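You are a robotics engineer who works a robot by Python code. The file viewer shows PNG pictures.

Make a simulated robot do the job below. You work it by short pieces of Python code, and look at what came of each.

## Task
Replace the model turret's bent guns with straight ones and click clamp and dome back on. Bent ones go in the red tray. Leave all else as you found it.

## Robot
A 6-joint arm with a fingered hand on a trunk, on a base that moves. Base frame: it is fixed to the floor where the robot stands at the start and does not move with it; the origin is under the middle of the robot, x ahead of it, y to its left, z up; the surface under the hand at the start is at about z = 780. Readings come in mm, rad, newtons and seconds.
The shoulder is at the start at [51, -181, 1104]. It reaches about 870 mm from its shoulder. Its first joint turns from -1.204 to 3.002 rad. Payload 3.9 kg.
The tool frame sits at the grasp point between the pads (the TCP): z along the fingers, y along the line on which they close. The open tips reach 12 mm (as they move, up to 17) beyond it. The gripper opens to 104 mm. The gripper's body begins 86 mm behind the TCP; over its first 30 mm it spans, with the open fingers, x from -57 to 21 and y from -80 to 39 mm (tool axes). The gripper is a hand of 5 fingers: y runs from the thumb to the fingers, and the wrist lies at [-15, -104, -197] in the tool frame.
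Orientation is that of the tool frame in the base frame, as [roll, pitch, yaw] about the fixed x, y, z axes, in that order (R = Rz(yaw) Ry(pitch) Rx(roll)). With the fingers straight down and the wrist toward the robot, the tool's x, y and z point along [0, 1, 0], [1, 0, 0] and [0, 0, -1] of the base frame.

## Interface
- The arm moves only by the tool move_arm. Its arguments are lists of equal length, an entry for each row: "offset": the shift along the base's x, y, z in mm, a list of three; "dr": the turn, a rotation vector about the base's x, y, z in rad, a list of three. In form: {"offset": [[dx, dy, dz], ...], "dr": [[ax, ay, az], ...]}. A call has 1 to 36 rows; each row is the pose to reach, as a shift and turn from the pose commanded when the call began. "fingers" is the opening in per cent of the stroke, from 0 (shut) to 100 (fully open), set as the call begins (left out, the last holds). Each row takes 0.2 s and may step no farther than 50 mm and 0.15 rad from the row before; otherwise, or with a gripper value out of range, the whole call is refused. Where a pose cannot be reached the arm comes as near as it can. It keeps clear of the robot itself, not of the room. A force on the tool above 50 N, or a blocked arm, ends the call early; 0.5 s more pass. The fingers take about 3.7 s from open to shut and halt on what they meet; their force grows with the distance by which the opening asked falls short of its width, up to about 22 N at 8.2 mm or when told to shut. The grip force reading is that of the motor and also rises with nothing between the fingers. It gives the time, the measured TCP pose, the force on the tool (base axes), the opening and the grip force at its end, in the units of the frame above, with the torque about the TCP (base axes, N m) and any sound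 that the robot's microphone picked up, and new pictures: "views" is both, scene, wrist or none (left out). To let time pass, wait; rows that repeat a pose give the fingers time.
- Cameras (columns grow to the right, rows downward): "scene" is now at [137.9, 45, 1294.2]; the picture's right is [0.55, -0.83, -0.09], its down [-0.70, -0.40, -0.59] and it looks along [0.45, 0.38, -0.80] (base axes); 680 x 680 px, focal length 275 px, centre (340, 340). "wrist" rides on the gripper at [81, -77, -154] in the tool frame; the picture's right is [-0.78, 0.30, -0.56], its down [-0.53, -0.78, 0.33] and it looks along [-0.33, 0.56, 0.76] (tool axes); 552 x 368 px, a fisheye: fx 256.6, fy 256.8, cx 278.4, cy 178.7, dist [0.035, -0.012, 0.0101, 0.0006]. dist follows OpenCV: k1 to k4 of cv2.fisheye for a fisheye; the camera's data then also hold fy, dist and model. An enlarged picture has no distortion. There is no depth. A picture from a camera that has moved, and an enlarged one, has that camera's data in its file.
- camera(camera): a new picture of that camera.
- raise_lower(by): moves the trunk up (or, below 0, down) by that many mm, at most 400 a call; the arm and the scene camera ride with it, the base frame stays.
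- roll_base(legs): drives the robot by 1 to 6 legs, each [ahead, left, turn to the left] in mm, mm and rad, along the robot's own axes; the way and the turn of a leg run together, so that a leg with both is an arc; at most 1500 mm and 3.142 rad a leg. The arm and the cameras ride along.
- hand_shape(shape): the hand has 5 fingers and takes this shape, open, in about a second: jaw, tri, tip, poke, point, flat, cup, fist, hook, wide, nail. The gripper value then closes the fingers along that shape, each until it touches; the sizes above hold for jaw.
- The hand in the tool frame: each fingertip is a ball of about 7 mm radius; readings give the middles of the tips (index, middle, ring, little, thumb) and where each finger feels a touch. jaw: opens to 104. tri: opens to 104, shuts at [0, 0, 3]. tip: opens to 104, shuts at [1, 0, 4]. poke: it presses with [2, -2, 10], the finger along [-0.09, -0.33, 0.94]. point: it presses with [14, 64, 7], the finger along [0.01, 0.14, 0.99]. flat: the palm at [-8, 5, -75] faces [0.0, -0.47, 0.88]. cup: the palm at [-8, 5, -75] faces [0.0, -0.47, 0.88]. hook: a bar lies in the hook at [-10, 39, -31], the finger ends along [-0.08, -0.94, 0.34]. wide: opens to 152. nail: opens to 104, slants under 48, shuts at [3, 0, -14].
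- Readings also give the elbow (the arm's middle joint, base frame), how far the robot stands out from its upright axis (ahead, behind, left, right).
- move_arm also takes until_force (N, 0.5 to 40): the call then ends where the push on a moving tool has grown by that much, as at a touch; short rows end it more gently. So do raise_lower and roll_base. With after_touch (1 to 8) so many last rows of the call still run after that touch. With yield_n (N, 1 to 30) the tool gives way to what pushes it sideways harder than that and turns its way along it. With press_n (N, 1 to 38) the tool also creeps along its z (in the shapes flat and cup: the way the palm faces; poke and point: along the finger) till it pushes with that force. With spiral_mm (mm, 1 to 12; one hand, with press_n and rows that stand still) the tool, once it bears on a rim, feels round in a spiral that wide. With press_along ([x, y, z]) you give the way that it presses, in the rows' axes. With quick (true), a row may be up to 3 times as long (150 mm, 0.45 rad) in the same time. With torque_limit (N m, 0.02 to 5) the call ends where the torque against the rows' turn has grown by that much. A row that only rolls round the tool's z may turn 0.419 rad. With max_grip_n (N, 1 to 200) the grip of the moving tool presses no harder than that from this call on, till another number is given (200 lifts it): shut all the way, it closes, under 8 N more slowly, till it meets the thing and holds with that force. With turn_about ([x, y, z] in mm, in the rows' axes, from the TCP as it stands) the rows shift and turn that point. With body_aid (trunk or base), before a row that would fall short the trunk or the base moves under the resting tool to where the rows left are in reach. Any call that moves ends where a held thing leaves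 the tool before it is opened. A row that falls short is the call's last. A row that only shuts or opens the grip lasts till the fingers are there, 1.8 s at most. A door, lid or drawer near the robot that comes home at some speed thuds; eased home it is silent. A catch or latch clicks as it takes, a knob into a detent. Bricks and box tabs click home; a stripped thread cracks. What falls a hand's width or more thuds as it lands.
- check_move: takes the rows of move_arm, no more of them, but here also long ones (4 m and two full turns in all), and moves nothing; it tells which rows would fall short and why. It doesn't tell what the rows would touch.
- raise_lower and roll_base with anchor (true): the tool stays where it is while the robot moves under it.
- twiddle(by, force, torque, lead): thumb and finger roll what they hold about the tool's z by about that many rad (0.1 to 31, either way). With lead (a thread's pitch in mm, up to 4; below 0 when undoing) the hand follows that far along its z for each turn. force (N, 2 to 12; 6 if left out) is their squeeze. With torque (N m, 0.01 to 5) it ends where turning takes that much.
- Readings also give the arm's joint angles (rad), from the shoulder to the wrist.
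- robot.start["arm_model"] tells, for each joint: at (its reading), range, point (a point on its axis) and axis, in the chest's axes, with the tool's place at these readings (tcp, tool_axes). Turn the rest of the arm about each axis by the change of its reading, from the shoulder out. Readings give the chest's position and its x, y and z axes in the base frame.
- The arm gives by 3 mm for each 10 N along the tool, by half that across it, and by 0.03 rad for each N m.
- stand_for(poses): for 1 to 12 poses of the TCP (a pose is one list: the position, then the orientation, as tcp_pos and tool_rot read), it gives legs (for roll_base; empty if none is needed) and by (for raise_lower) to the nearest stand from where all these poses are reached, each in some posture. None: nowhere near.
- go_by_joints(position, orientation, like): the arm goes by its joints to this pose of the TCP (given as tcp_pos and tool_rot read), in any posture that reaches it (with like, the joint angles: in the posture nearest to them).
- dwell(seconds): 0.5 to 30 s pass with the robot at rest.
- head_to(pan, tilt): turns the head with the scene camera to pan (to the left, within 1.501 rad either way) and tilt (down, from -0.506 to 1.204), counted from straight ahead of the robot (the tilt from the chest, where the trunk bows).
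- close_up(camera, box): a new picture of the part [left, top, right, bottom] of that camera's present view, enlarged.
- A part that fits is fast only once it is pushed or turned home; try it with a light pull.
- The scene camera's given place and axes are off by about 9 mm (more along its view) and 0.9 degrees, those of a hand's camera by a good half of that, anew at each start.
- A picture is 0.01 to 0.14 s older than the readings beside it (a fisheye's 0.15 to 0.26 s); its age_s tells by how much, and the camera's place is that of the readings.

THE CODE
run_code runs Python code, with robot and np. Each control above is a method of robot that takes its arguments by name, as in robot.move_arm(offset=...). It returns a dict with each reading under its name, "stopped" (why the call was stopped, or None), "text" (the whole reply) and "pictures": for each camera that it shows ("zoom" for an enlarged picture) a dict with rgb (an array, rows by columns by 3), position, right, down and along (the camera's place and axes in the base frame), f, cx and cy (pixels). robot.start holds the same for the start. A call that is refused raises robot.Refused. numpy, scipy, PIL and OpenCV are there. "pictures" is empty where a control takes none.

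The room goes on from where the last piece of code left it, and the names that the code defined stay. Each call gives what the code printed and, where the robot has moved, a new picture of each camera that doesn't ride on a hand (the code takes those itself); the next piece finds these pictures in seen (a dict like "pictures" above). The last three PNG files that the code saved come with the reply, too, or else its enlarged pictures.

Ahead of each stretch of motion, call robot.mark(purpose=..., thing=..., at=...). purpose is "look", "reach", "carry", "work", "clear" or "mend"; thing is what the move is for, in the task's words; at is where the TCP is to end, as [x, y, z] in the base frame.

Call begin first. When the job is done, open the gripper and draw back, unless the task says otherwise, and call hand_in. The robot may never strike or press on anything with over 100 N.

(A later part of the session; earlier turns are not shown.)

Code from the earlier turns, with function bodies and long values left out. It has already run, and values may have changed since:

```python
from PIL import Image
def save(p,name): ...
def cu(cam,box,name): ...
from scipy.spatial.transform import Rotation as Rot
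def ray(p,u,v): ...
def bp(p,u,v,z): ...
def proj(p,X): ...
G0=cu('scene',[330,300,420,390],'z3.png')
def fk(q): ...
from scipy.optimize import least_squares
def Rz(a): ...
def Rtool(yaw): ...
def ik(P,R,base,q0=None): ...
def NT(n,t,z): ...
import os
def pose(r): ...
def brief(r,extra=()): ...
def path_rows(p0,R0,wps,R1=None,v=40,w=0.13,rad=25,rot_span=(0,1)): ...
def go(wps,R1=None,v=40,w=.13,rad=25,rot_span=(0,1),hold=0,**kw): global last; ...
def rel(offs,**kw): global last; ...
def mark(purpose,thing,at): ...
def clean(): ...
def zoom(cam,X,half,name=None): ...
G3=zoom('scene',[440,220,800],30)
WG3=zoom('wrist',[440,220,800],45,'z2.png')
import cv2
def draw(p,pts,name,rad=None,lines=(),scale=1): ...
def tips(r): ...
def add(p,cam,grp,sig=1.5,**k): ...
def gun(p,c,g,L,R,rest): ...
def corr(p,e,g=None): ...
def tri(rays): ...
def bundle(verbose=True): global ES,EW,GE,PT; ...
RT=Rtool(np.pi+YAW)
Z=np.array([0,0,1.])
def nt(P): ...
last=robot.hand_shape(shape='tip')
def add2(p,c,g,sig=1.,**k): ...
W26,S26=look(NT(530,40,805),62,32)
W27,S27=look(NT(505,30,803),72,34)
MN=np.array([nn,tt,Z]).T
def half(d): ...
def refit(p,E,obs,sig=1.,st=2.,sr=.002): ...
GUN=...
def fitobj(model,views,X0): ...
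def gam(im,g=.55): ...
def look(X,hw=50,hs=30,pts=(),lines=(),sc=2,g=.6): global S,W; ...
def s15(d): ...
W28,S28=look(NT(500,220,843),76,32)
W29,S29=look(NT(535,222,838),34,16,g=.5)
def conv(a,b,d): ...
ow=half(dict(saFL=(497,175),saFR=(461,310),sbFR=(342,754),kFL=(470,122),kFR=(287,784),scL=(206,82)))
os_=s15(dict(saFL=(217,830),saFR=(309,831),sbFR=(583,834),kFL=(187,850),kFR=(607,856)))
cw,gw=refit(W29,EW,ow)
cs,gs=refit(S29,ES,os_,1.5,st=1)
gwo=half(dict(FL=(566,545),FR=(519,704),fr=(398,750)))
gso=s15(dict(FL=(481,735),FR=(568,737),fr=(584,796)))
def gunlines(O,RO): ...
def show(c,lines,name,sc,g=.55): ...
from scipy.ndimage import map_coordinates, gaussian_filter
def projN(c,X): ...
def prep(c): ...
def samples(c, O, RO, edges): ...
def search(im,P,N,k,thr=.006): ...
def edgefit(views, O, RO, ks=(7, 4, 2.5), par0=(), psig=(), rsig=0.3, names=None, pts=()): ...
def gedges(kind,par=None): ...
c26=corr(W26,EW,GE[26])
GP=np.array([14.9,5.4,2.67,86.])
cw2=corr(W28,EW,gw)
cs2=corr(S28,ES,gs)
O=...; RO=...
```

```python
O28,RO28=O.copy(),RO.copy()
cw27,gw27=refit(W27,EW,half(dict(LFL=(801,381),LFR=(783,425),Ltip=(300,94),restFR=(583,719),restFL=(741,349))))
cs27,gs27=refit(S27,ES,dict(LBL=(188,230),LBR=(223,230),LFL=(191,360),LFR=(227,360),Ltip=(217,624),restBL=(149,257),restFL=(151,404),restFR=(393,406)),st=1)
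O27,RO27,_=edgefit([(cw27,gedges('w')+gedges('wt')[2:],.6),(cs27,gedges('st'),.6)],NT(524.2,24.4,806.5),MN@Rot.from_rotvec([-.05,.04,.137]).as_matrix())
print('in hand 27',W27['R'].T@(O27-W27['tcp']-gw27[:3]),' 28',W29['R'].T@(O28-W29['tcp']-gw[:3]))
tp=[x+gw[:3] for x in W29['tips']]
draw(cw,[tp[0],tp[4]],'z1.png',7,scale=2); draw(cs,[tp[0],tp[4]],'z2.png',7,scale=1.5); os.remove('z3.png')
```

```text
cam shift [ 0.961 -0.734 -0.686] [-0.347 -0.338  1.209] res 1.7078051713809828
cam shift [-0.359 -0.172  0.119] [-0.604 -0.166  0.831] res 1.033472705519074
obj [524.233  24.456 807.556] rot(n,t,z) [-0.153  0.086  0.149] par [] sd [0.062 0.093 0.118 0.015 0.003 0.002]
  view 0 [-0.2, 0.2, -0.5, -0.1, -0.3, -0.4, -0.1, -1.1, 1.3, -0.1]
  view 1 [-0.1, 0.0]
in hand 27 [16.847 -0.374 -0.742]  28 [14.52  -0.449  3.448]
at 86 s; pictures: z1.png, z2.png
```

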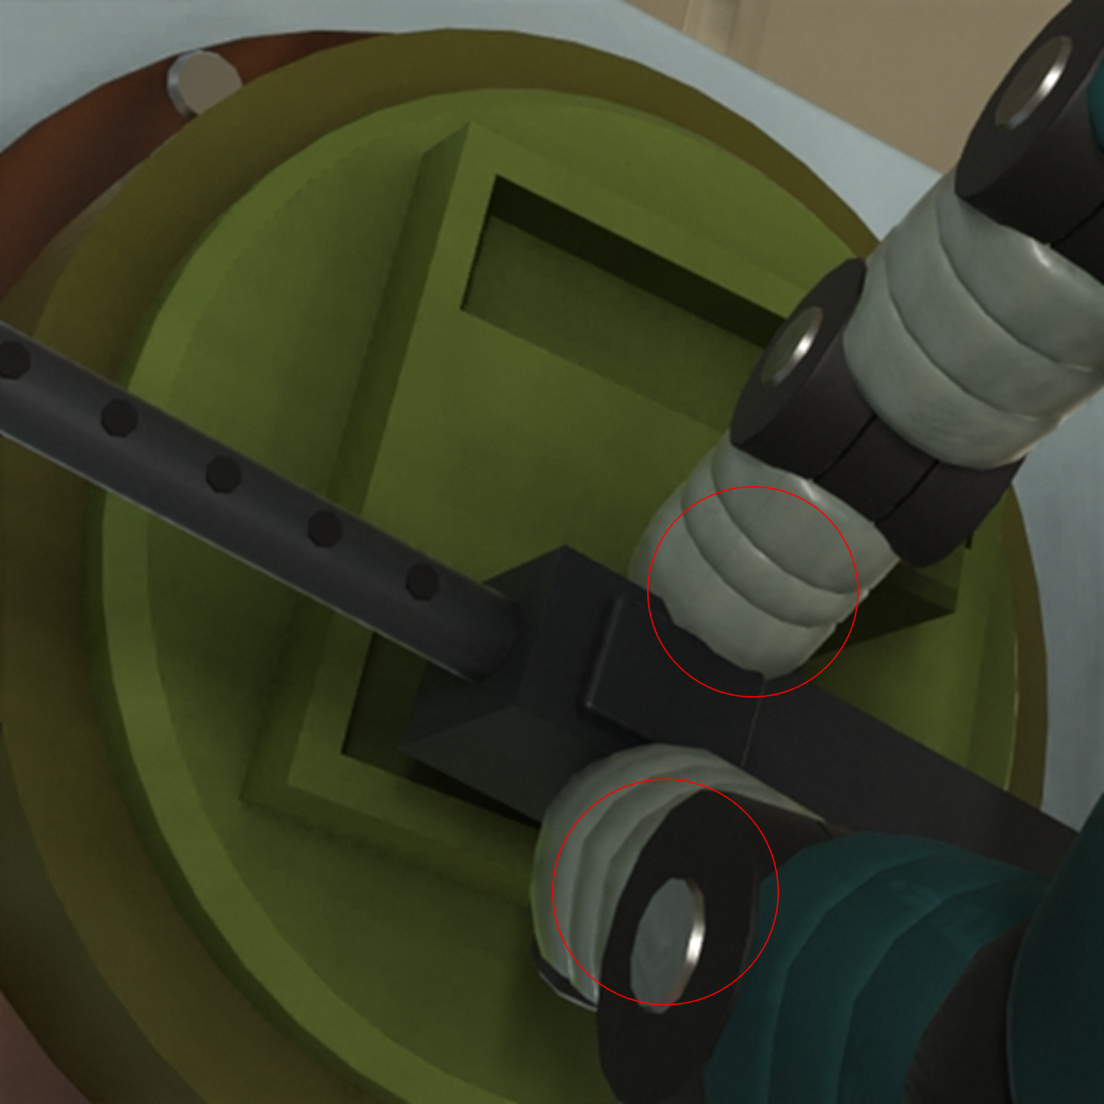

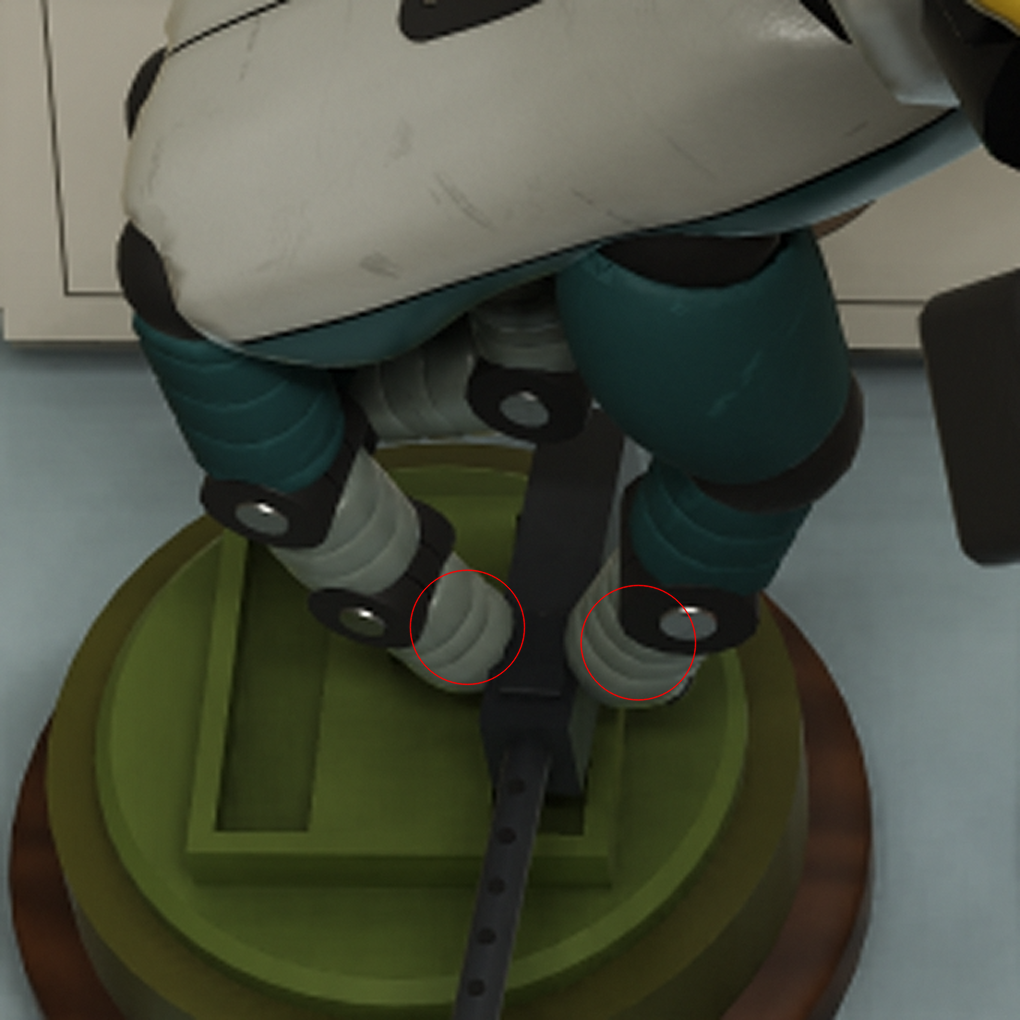

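```python
def place(O,RO,m,goal,rot,ptrue,n=4,extra=(),**kw):
    global last
    dR=(MN@Rot.from_rotvec(rot).as_matrix())@RO.T; X=O+RO@np.array(m,float)
    off=goal+dR@(ptrue-X)-ptrue; rv=Rot.from_matrix(dR).as_rotvec(); print('point now',nt(X),'shift',nt(off),'turn',MN.T@rv)
    fs=[.5-.5*np.cos(np.pi*(i+1)/n) for i in range(n)]
    offs=[off*f for f in fs]+[off+e[0] for e in extra]; drs=[rv*f for f in fs]+[rv+e[1] for e in extra]
    last=robot.move_arm(offset=[list(map(float,o)) for o in offs],dr=[list(map(float,o)) for o in drs],**kw); brief(last)
HOLD=[(0*Z,0*Z)]*2
TO=NT(0,0,825.72)
def E(n0,t0,n1,t1,k=8): return ((n0,t0,0),(n1,t1,0),k,0)
def camfit(p,Ecal,edges,g0=None,ks=(10,5,2.5),sig=.8,st=2.,name=None):
    im=prep(p); g=np.zeros(6) if g0 is None else g0.copy()
    for k in ks:
        P,N,I=samples(corr(p,Ecal,g),TO,MN,edges); Q,ok=search(im,P,N,k)
        f=lambda g: np.r_[(np.sum((samples(corr(p,Ecal,g),TO,MN,edges)[0]-Q)*N,1)/sig)[ok],g[:3]/st*2,g[3:]/.001]
        s=least_squares(f,g,loss='cauchy',x_scale=[1,1,1,.003,.003,.003]); g=s.x
    c=corr(p,Ecal,g); P=samples(c,TO,MN,edges)[0]; r=np.sum((P-Q)*N,1)
    print('cam',nt(g[:3]),g[3:]*1000,[(round(float(np.median(r[ok&(I==i)])),1) if (ok&(I==i)).any() else None) for i in range(I.max()+1)])
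    return c,g
p,R=pose(last)
mark('carry','straight gun',NT(542,215.5,838))
place(O28,RO28,(0,0,-14.9),NT(528.5,215.15,827.2),[-.005,-.04,-.002],p+gw[:3],extra=HOLD)
Wb=zoom('wrist',NT(500,220,840),76); Sb=zoom('scene',NT(500,220,840),32)
W30,S30=look(NT(535,222,835),36,18,g=.5)
```

```text
point now [529.07  214.491 831.381] shift [-1.447  1.231 -3.5  ] turn [ 0.041 -0.049  0.095]
t 87.2 tcp [425.5 398.9 845.6] nt [541.4 217. ] rot [3.097, 0.04, -2.813] F [0.1, -0.8, -0.1] T [0.01, 0.01, 0.0] gap 7.7 grip 12.5 stop None
    mean force: [-0.07, -0.04, -0.57]
    fingertips: [[0.5, 9.4, 3.9], [-8.6, -1.9, -59.1], [-24.8, -4.6, -64.7], [-37.0, -5.3, -69.9], [0.2, -11.9, 3.4]]
    touch: [[1.4, 4.6, 4.0], -, -, -, [0.0, -5.3, 3.0]]
    joints allow a turn about the tool's z of: [1.222, -1.222]
at 87 s; pictures: scene, z1.png, z2.png
```

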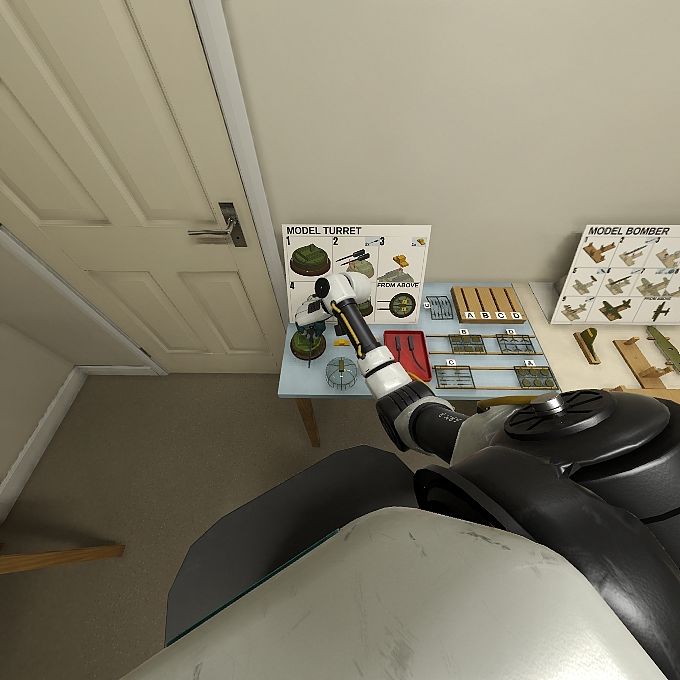

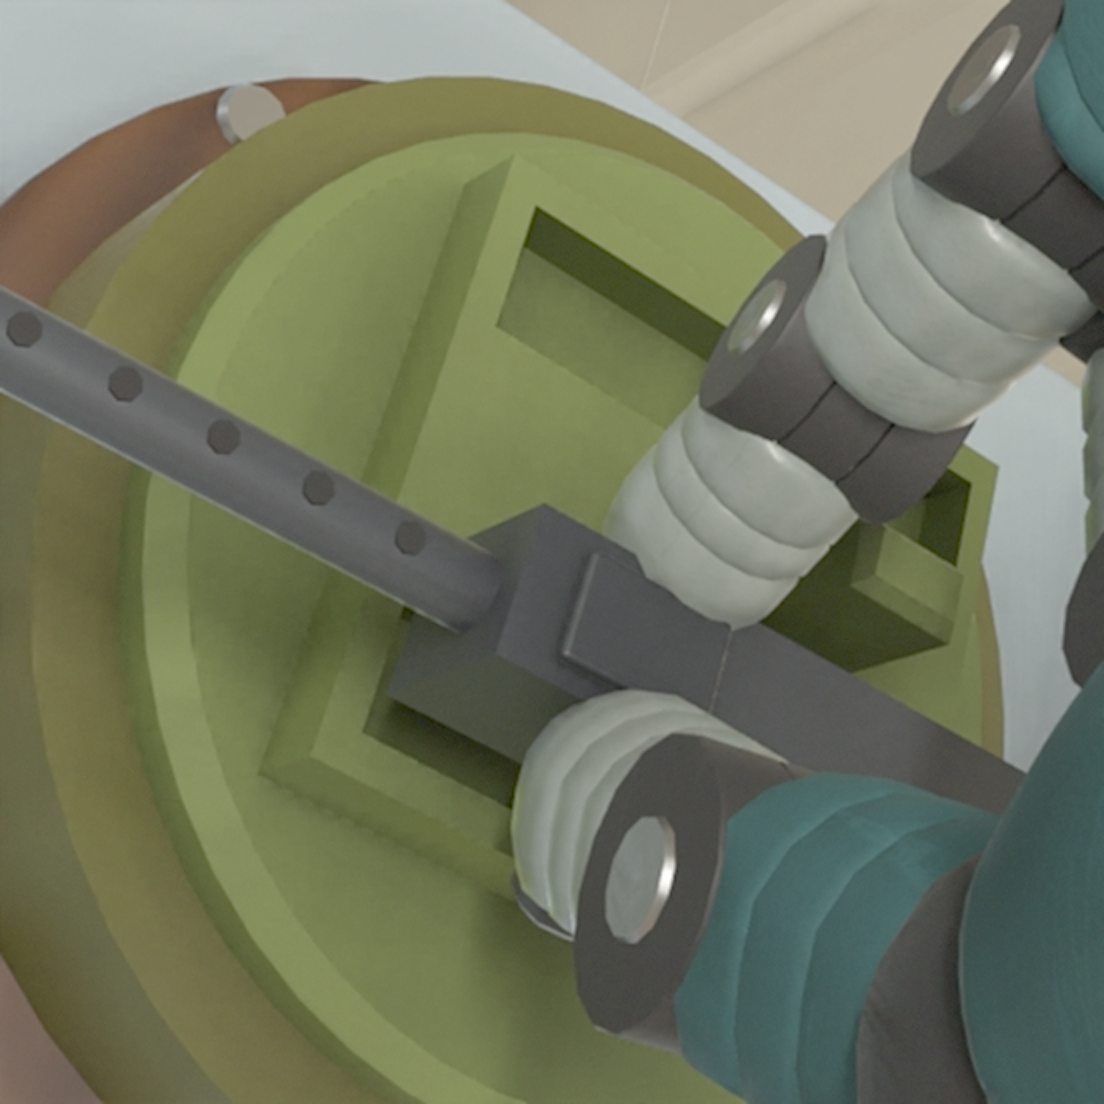

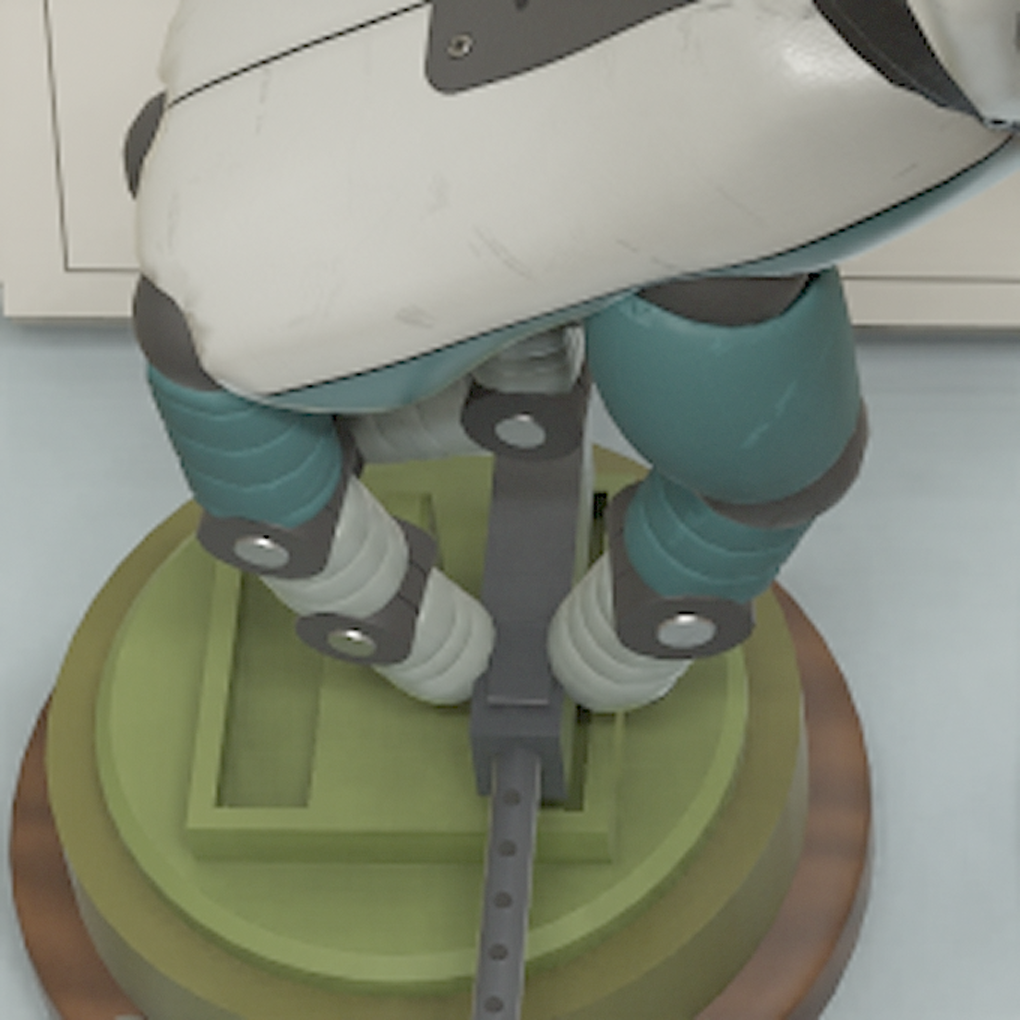

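```python
ow=half(dict(saFL=(537,206),saFR=(496,325),sbFR=(363,733),kFL=(516,154),kFR=(309,758),scL=(252,114),saBL=(972,484),sbFL=(402,616)))
del ow['sbFL']
os_=s15(dict(saFL=(216,806),saFR=(308,807),sbFR=(582,810),kFL=(186,826),kFR=(606,832)))
cw,gw=refit(W30,EW,ow); cs,gs=refit(S30,ES,os_,1.5,st=1)
def gunfit(W,S,Wb,Sb,gw,gs,O,rot):
    O,RO,_=edgefit([(corr(W,EW,gw),gedges('w'),.8),(corr(Wb,EW,gw),gedges('wt'),.6),(corr(S,ES,gs),gedges('s'),1.2),(corr(Sb,ES,gs),gedges('st'),.6)],O,MN@Rot.from_rotvec(rot).as_matrix(),names=['z1.png',None,'z2.png',None])
    print('front bottom',nt(O+RO@[0,0,-14.9]),'rear bottom',nt(O+RO@[48,0,-14.9]),'in hand',W['R'].T@(O-W['tcp']-gw[:3]))
    return O,RO
O,RO=fitobj(GUN,[(cw,half(dict(FL=(546,503),FR=(499,652),fr=(388,695))),1),(cs,s15(dict(FL=(471,734),FR=(560,736),fr=(566,797))),1.5)],NT(527,215,843))
O30,RO30=gunfit(W30,S30,Wb,Sb,gw,gs,O,[0,-.04,0])
```

```text
cam shift [ 0.236 -1.009  0.687] [ 0.52  -0.718  1.487] res 1.6609401577833296
cam shift [-0.159 -0.169  0.199] [-0.434 -0.127  0.13 ] res 1.27067280678754
obj [525.552 215.924 845.162] rot(n,t,z) [ 0.025 -0.046 -0.005] sd [0.182 0.285 0.454 0.011 0.012 0.017] 
 res [-0.046 -0.273 -0.366  0.408  0.184 -0.104 -0.839 -0.449  0.028 -0.323
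  0.588  0.312]
obj [525.376 215.842 845.112] rot(n,t,z) [ 0.025 -0.041 -0.009] par [] sd [0.051 0.084 0.116 0.006 0.003 0.001]
  view 0 [-0.6, 0.1, 0.1, -0.0, 0.0, -0.3, 0.2, 0.2, 0.0]
  view 1 [-0.3, 0.2, 0.4]
  view 2 [0.9, -0.6, 0.5, -0.6]
  view 3 [0.9, -0.5]
front bottom [525.985 216.21  830.229] rear bottom [573.943 215.739 832.182] in hand [16.263 -0.832  0.489]
at 87 s; pictures: z1.png, z2.png
```

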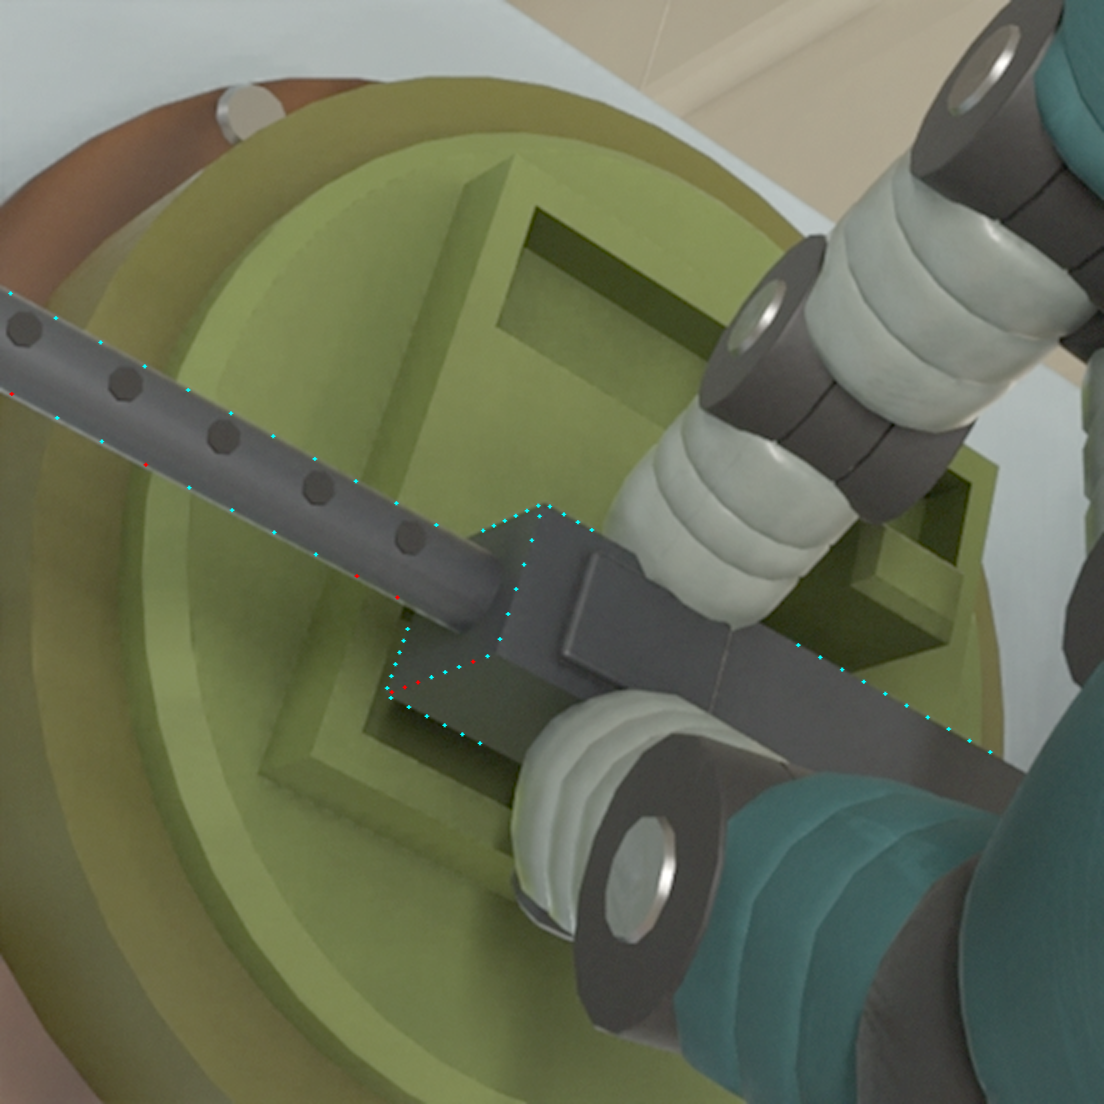

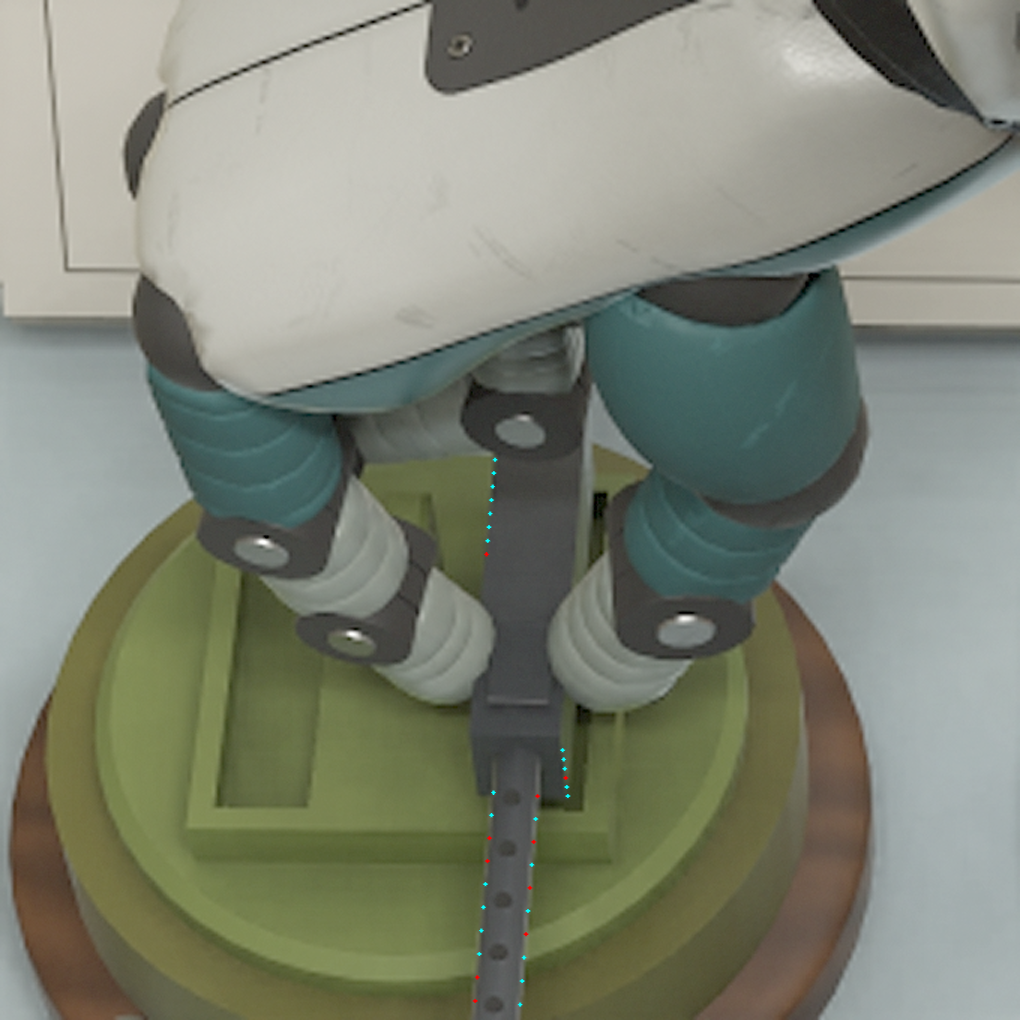

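```python
p,R=pose(last)
place(O30,RO30,(0,0,-14.9),NT(528.3,215.15,827.3),[0.005,-.04,-.002],p+gw[:3],n=3,extra=[(-z*Z,0*Z) for z in (1,2,3,3,3)],until_force=1.5)
Wb=zoom('wrist',NT(500,220,840),76); Sb=zoom('scene',NT(500,220,840),32)
W31,S31=look(NT(535,222,835),36,18,g=.5)
```

```text
point now [525.985 216.21  830.229] shift [ 2.328 -0.63  -2.941] turn [-0.02   0.001  0.007]
t 89.0 tcp [429.2 400.8 840.6] nt [545.5 217.4] rot [3.116, 0.04, -2.807] F [0.5, -1.1, 0.8] T [-0.01, -0.01, 0.0] gap 6.6 grip 12.1 stop None
    mean force: [0.17, -0.98, 0.38]
    fingertips: [[2.1, 9.1, 4.1], [-8.6, -1.9, -59.1], [-24.8, -4.6, -64.7], [-37.1, -5.0, -70.0], [0.7, -11.5, 2.3]]
    touch: [[2.1, 4.2, 4.0], -, -, -, [1.6, -6.6, 3.6]]
    joints allow a turn about the tool's z of: [1.222, -1.047]
at 89 s; pictures: scene, z1.png, z2.png
```

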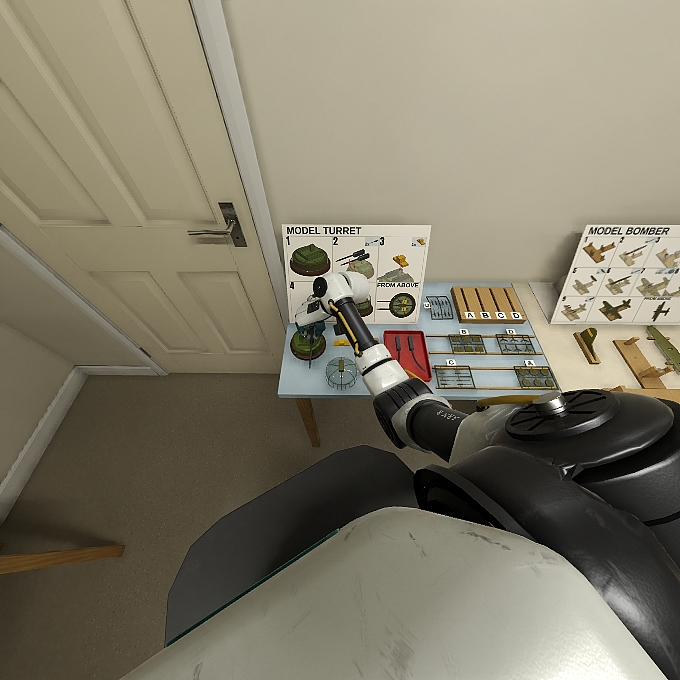

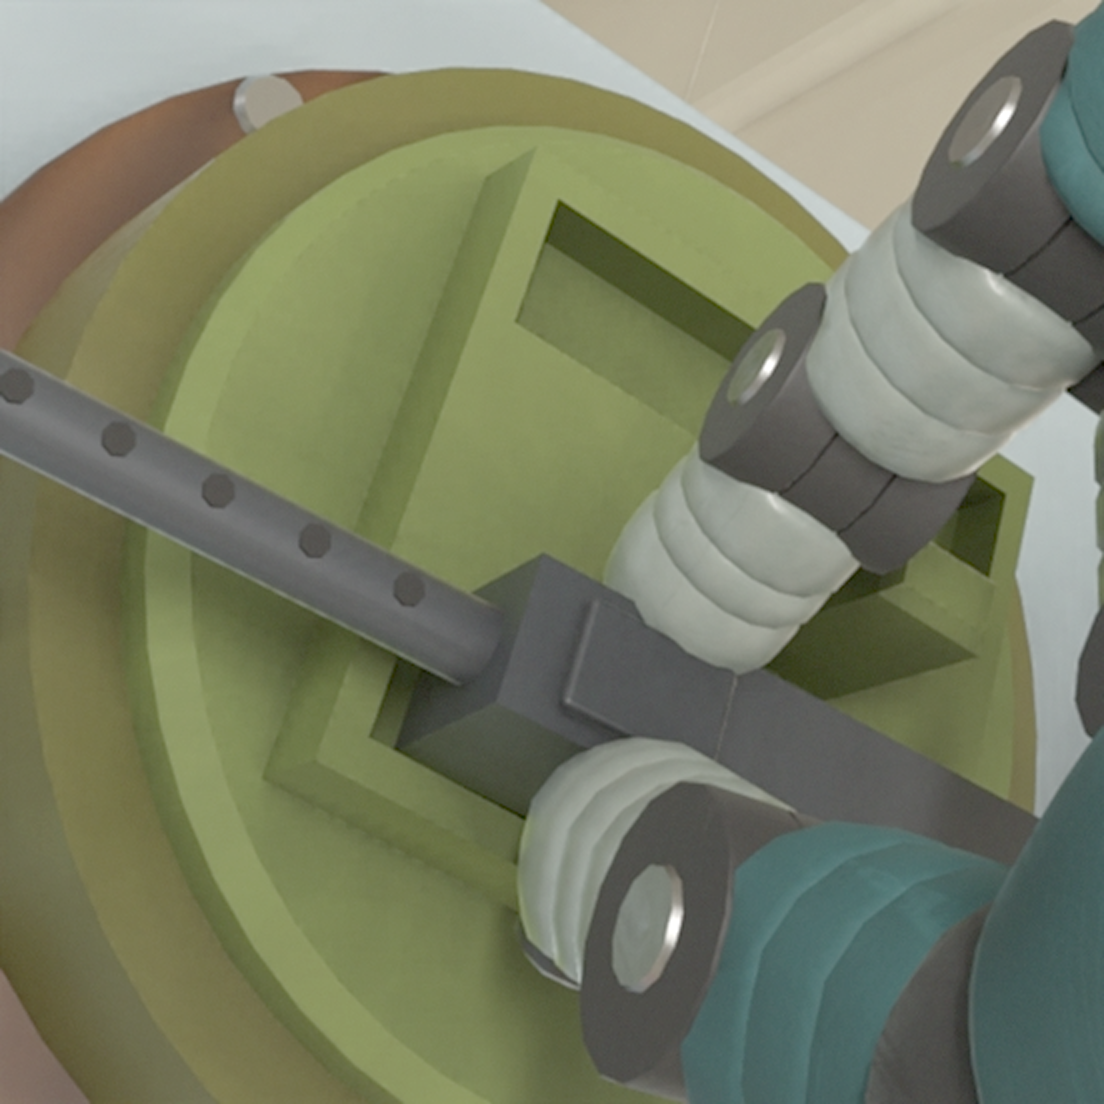

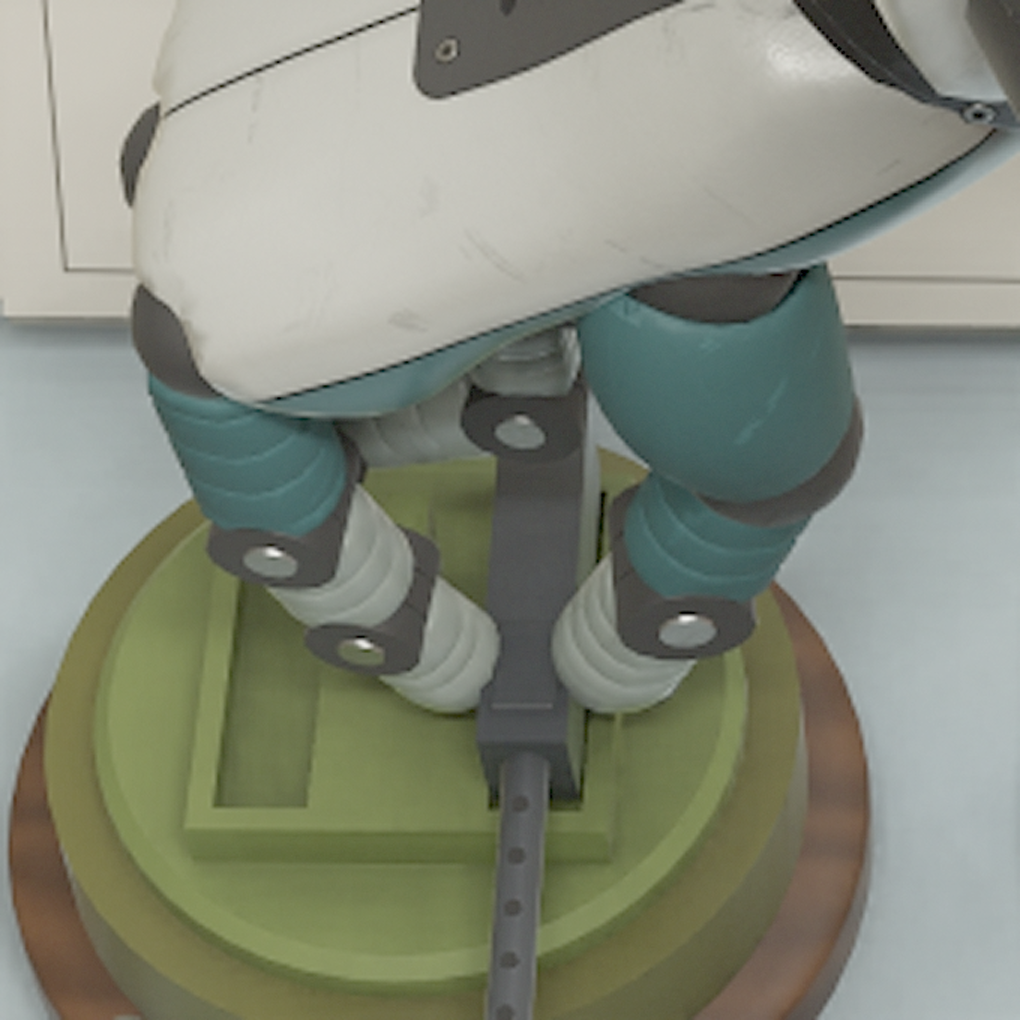

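```python
ow=half(dict(saFL=(559,199),saFR=(516,321),sbFR=(370,736),kFL=(537,146),kFR=(315,762),scL=(270,106),saBL=(1005,495)))
os_=s15(dict(saFL=(214,806),saFR=(306,807),sbFR=(581,810),kFL=(184,826),kFR=(604,832)))
cw,gw=refit(W31,EW,ow); cs,gs=refit(S31,ES,os_,1.5,st=1)
O,RO=fitobj(GUN,[(cw,half(dict(FL=(544,553),FR=(497,701),fr=(395,748))),1),(cs,s15(dict(FL=(477,741),FR=(565,743),fr=(579,798))),1.5)],NT(527,215,843))
O31,RO31=gunfit(W31,S31,Wb,Sb,gw,gs,O,[0,-.04,0]); clean()
```

```text
cam shift [-0.368 -0.461 -0.608] [ 0.321 -0.682  2.396] res 1.8958690816371586
cam shift [-0.146 -0.182  0.149] [-0.531 -0.108  0.114] res 1.285286073702461
obj [529.083 215.719 838.42 ] rot(n,t,z) [-0.003 -0.089 -0.005] sd [0.185 0.287 0.472 0.011 0.012 0.017] 
 res [ 0.072 -0.46  -0.424  0.015 -0.196  0.647 -0.326 -0.358  0.523 -0.834
 -0.935  0.193]
obj [528.976 215.669 838.508] rot(n,t,z) [-0.028 -0.076 -0.003] par [] sd [0.061 0.103 0.144 0.008 0.004 0.002]
  view 0 [-0.3, -1.8, 0.2, -0.1, 0.0, -0.4, 0.7, -0.2, 0.1]
  view 1 [-0.0, -0.1, 1.7]
  view 2 [0.4, -1.0, 0.8, 0.7]
  view 3 [0.5, -0.4]
front bottom [530.101 215.244 823.657] rear bottom [577.964 215.167 827.284] in hand [16.171 -1.876  0.79 ]
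at 89 s; pictures: none, as the robot has not moved
```

```python
def rows(lst,**kw):
    global last
    last=robot.move_arm(offset=[list(map(float,MN@np.array(o[:3],float))) for o in lst],dr=[list(map(float,MN@np.array(o[3:6],float))) if len(o)>3 else [0,0,0] for o in lst],**kw); brief(last)
mark('carry','straight gun',NT(543.5,217,837))
rows([(-1.2,0,0),(-2.4,0,0),(-3,0,0),(-2.9,0,-.7,0,.015,0),(-2.7,0,-1.6,0,.03,0),(-2.4,0,-2.5,0,.045,0),(-2.2,0,-3.3,0,.055,0),(-2.2,0,-3.3,0,.055,0),(-2.2,0,-3.3,0,.055,0)],until_force=4)
Wb=zoom('wrist',NT(500,220,840),76); Sb=zoom('scene',NT(500,220,840),32)
W32,S32=look(NT(535,222,835),36,18,g=.5)
```

```text
t 91.0 tcp [426.3 399.1 837.2] nt [542.2 216.9] rot [3.119, -0.01, -2.805] F [2.3, -0.3, 0.5] T [0.0, -0.05, 0.0] gap 6.6 grip 12.0 stop None
    mean force: [2.39, -1.33, 0.91]
    fingertips: [[2.1, 9.1, 4.1], [-8.6, -1.9, -59.1], [-24.8, -4.6, -64.7], [-37.1, -5.0, -70.0], [0.7, -11.5, 2.3]]
    touch: [[1.9, 3.8, 3.2], -, -, -, [0.1, -5.8, 2.5]]
    joints allow a turn about the tool's z of: [1.222, -0.873]
at 91 s; pictures: scene, z1.png, z2.png
```

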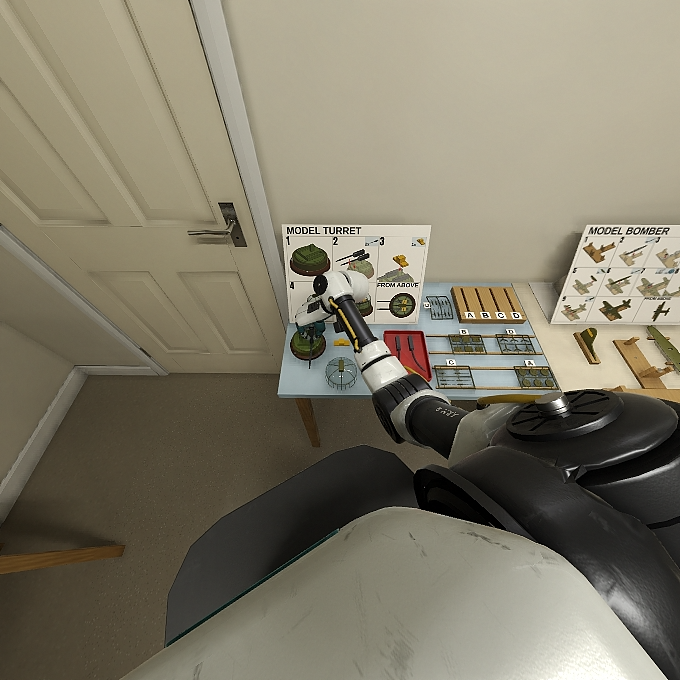

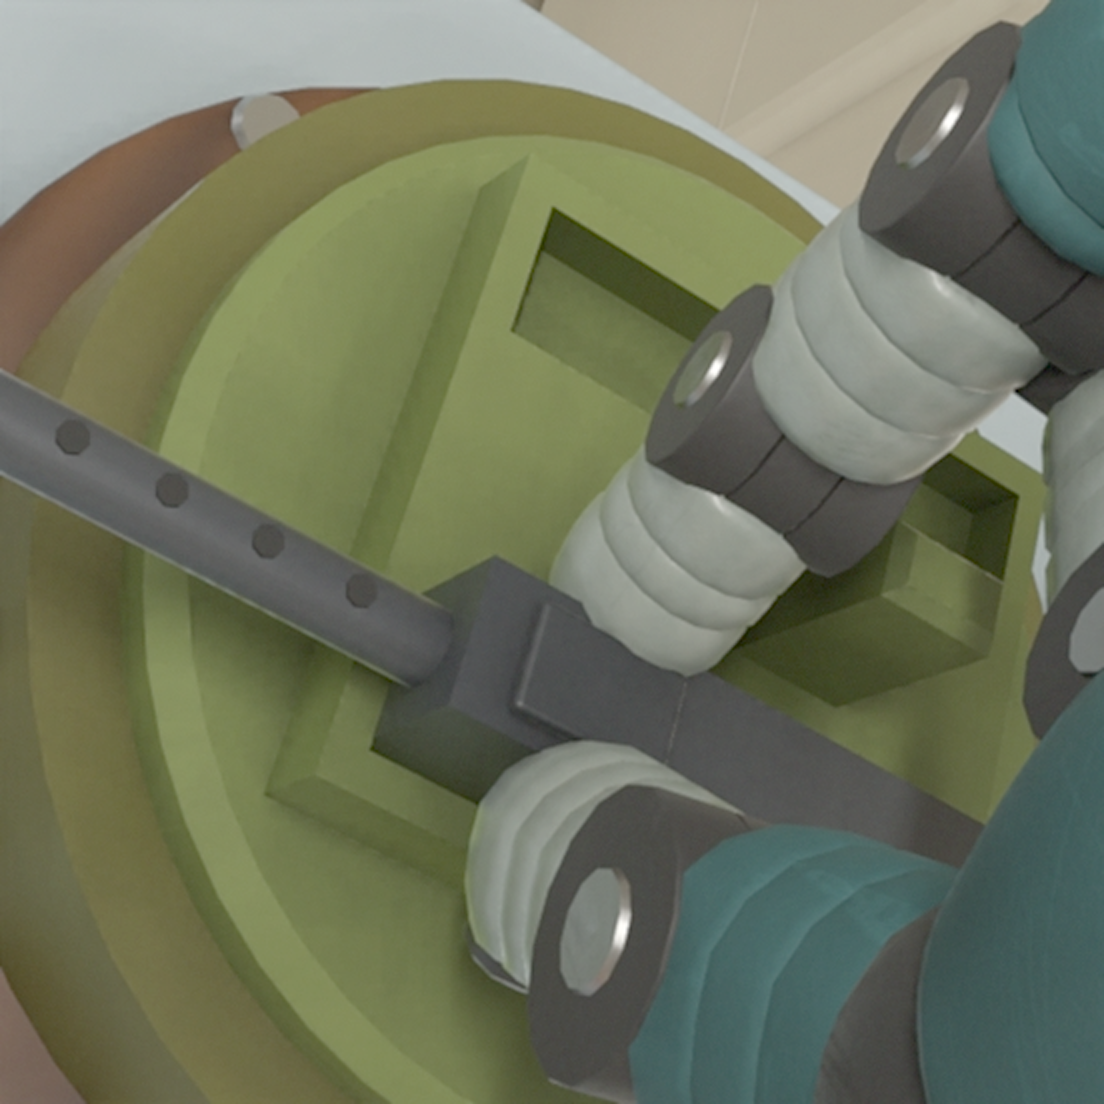

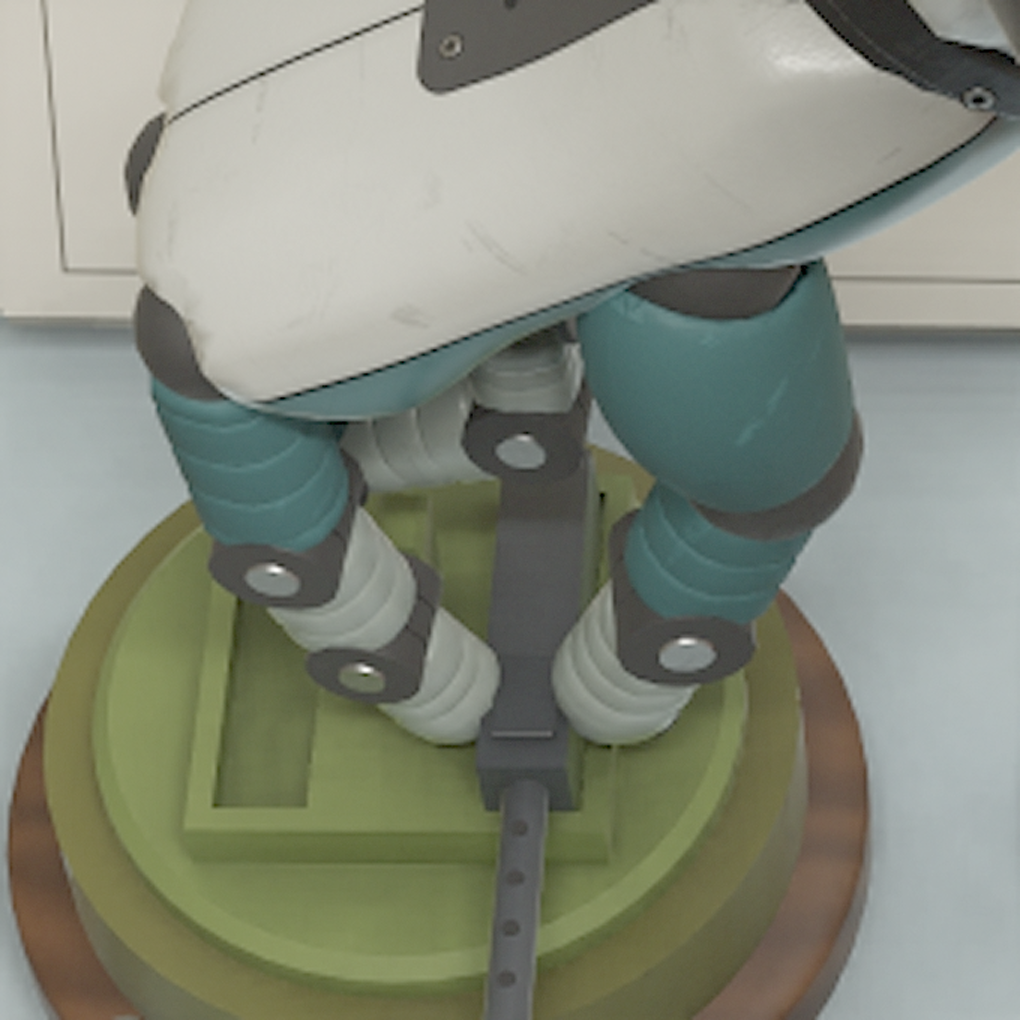

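```python
p,_=pose(last)
mark('clear','straight gun',p+30*Z)
rows([(.4,0,0)]*4,fingers=19)
p,_=pose(last)
LG=NT(537.8,69,806.3)
mark('reach','straight gun',LG)
go([p+38*Z,np.r_[LG[:2],875],LG+14*Z],RT,v=30,rad=28,rot_span=(.15,.8),hold=1)
W33,S33=look(NT(530,70,805),62,32)
ST33=zoom('scene',NT(530,228,825),26); Image.fromarray(gam(ST33['rgb'],.6)).save('z3.png')
```

```text
t 92.9 tcp [426.2 399.2 836.7] nt [542.1 217. ] rot [3.116, -0.01, -2.807] F [0.2, 0.1, 0.2] T [0.01, -0.03, 0.02] gap 20.9 grip 0.2 stop None
    mean force: [-0.1, 0.04, 0.1]
    fingertips: [[0.8, 16.2, 4.3], [-9.2, -4.4, -47.4], [-24.3, -7.8, -55.2], [-36.4, -7.3, -61.5], [0.1, -17.5, 2.7]]
    touch: [[2.9, 18.3, 12.0], -, -, -, -]
    joints allow a turn about the tool's z of: [1.222, -0.873]
t 95.5 tcp [477.7 261.6 818.2] nt [540.1  70.1] rot [-3.135, -0.005, -2.77] F [-0.6, 1.3, 0.7] T [-0.02, -0.01, 0.02] gap 20.2 grip 0.0 stop None
    fingertips: [[0.5, 17.1, 4.5], [-9.2, -4.4, -47.4], [-24.3, -7.8, -55.2], [-36.4, -7.3, -61.5], [0.1, -17.5, 2.7]]
    joints allow a turn about the tool's z of: [4.014, -1.745]
at 96 s; pictures: scene, z1.png, z2.png, z3.png
```

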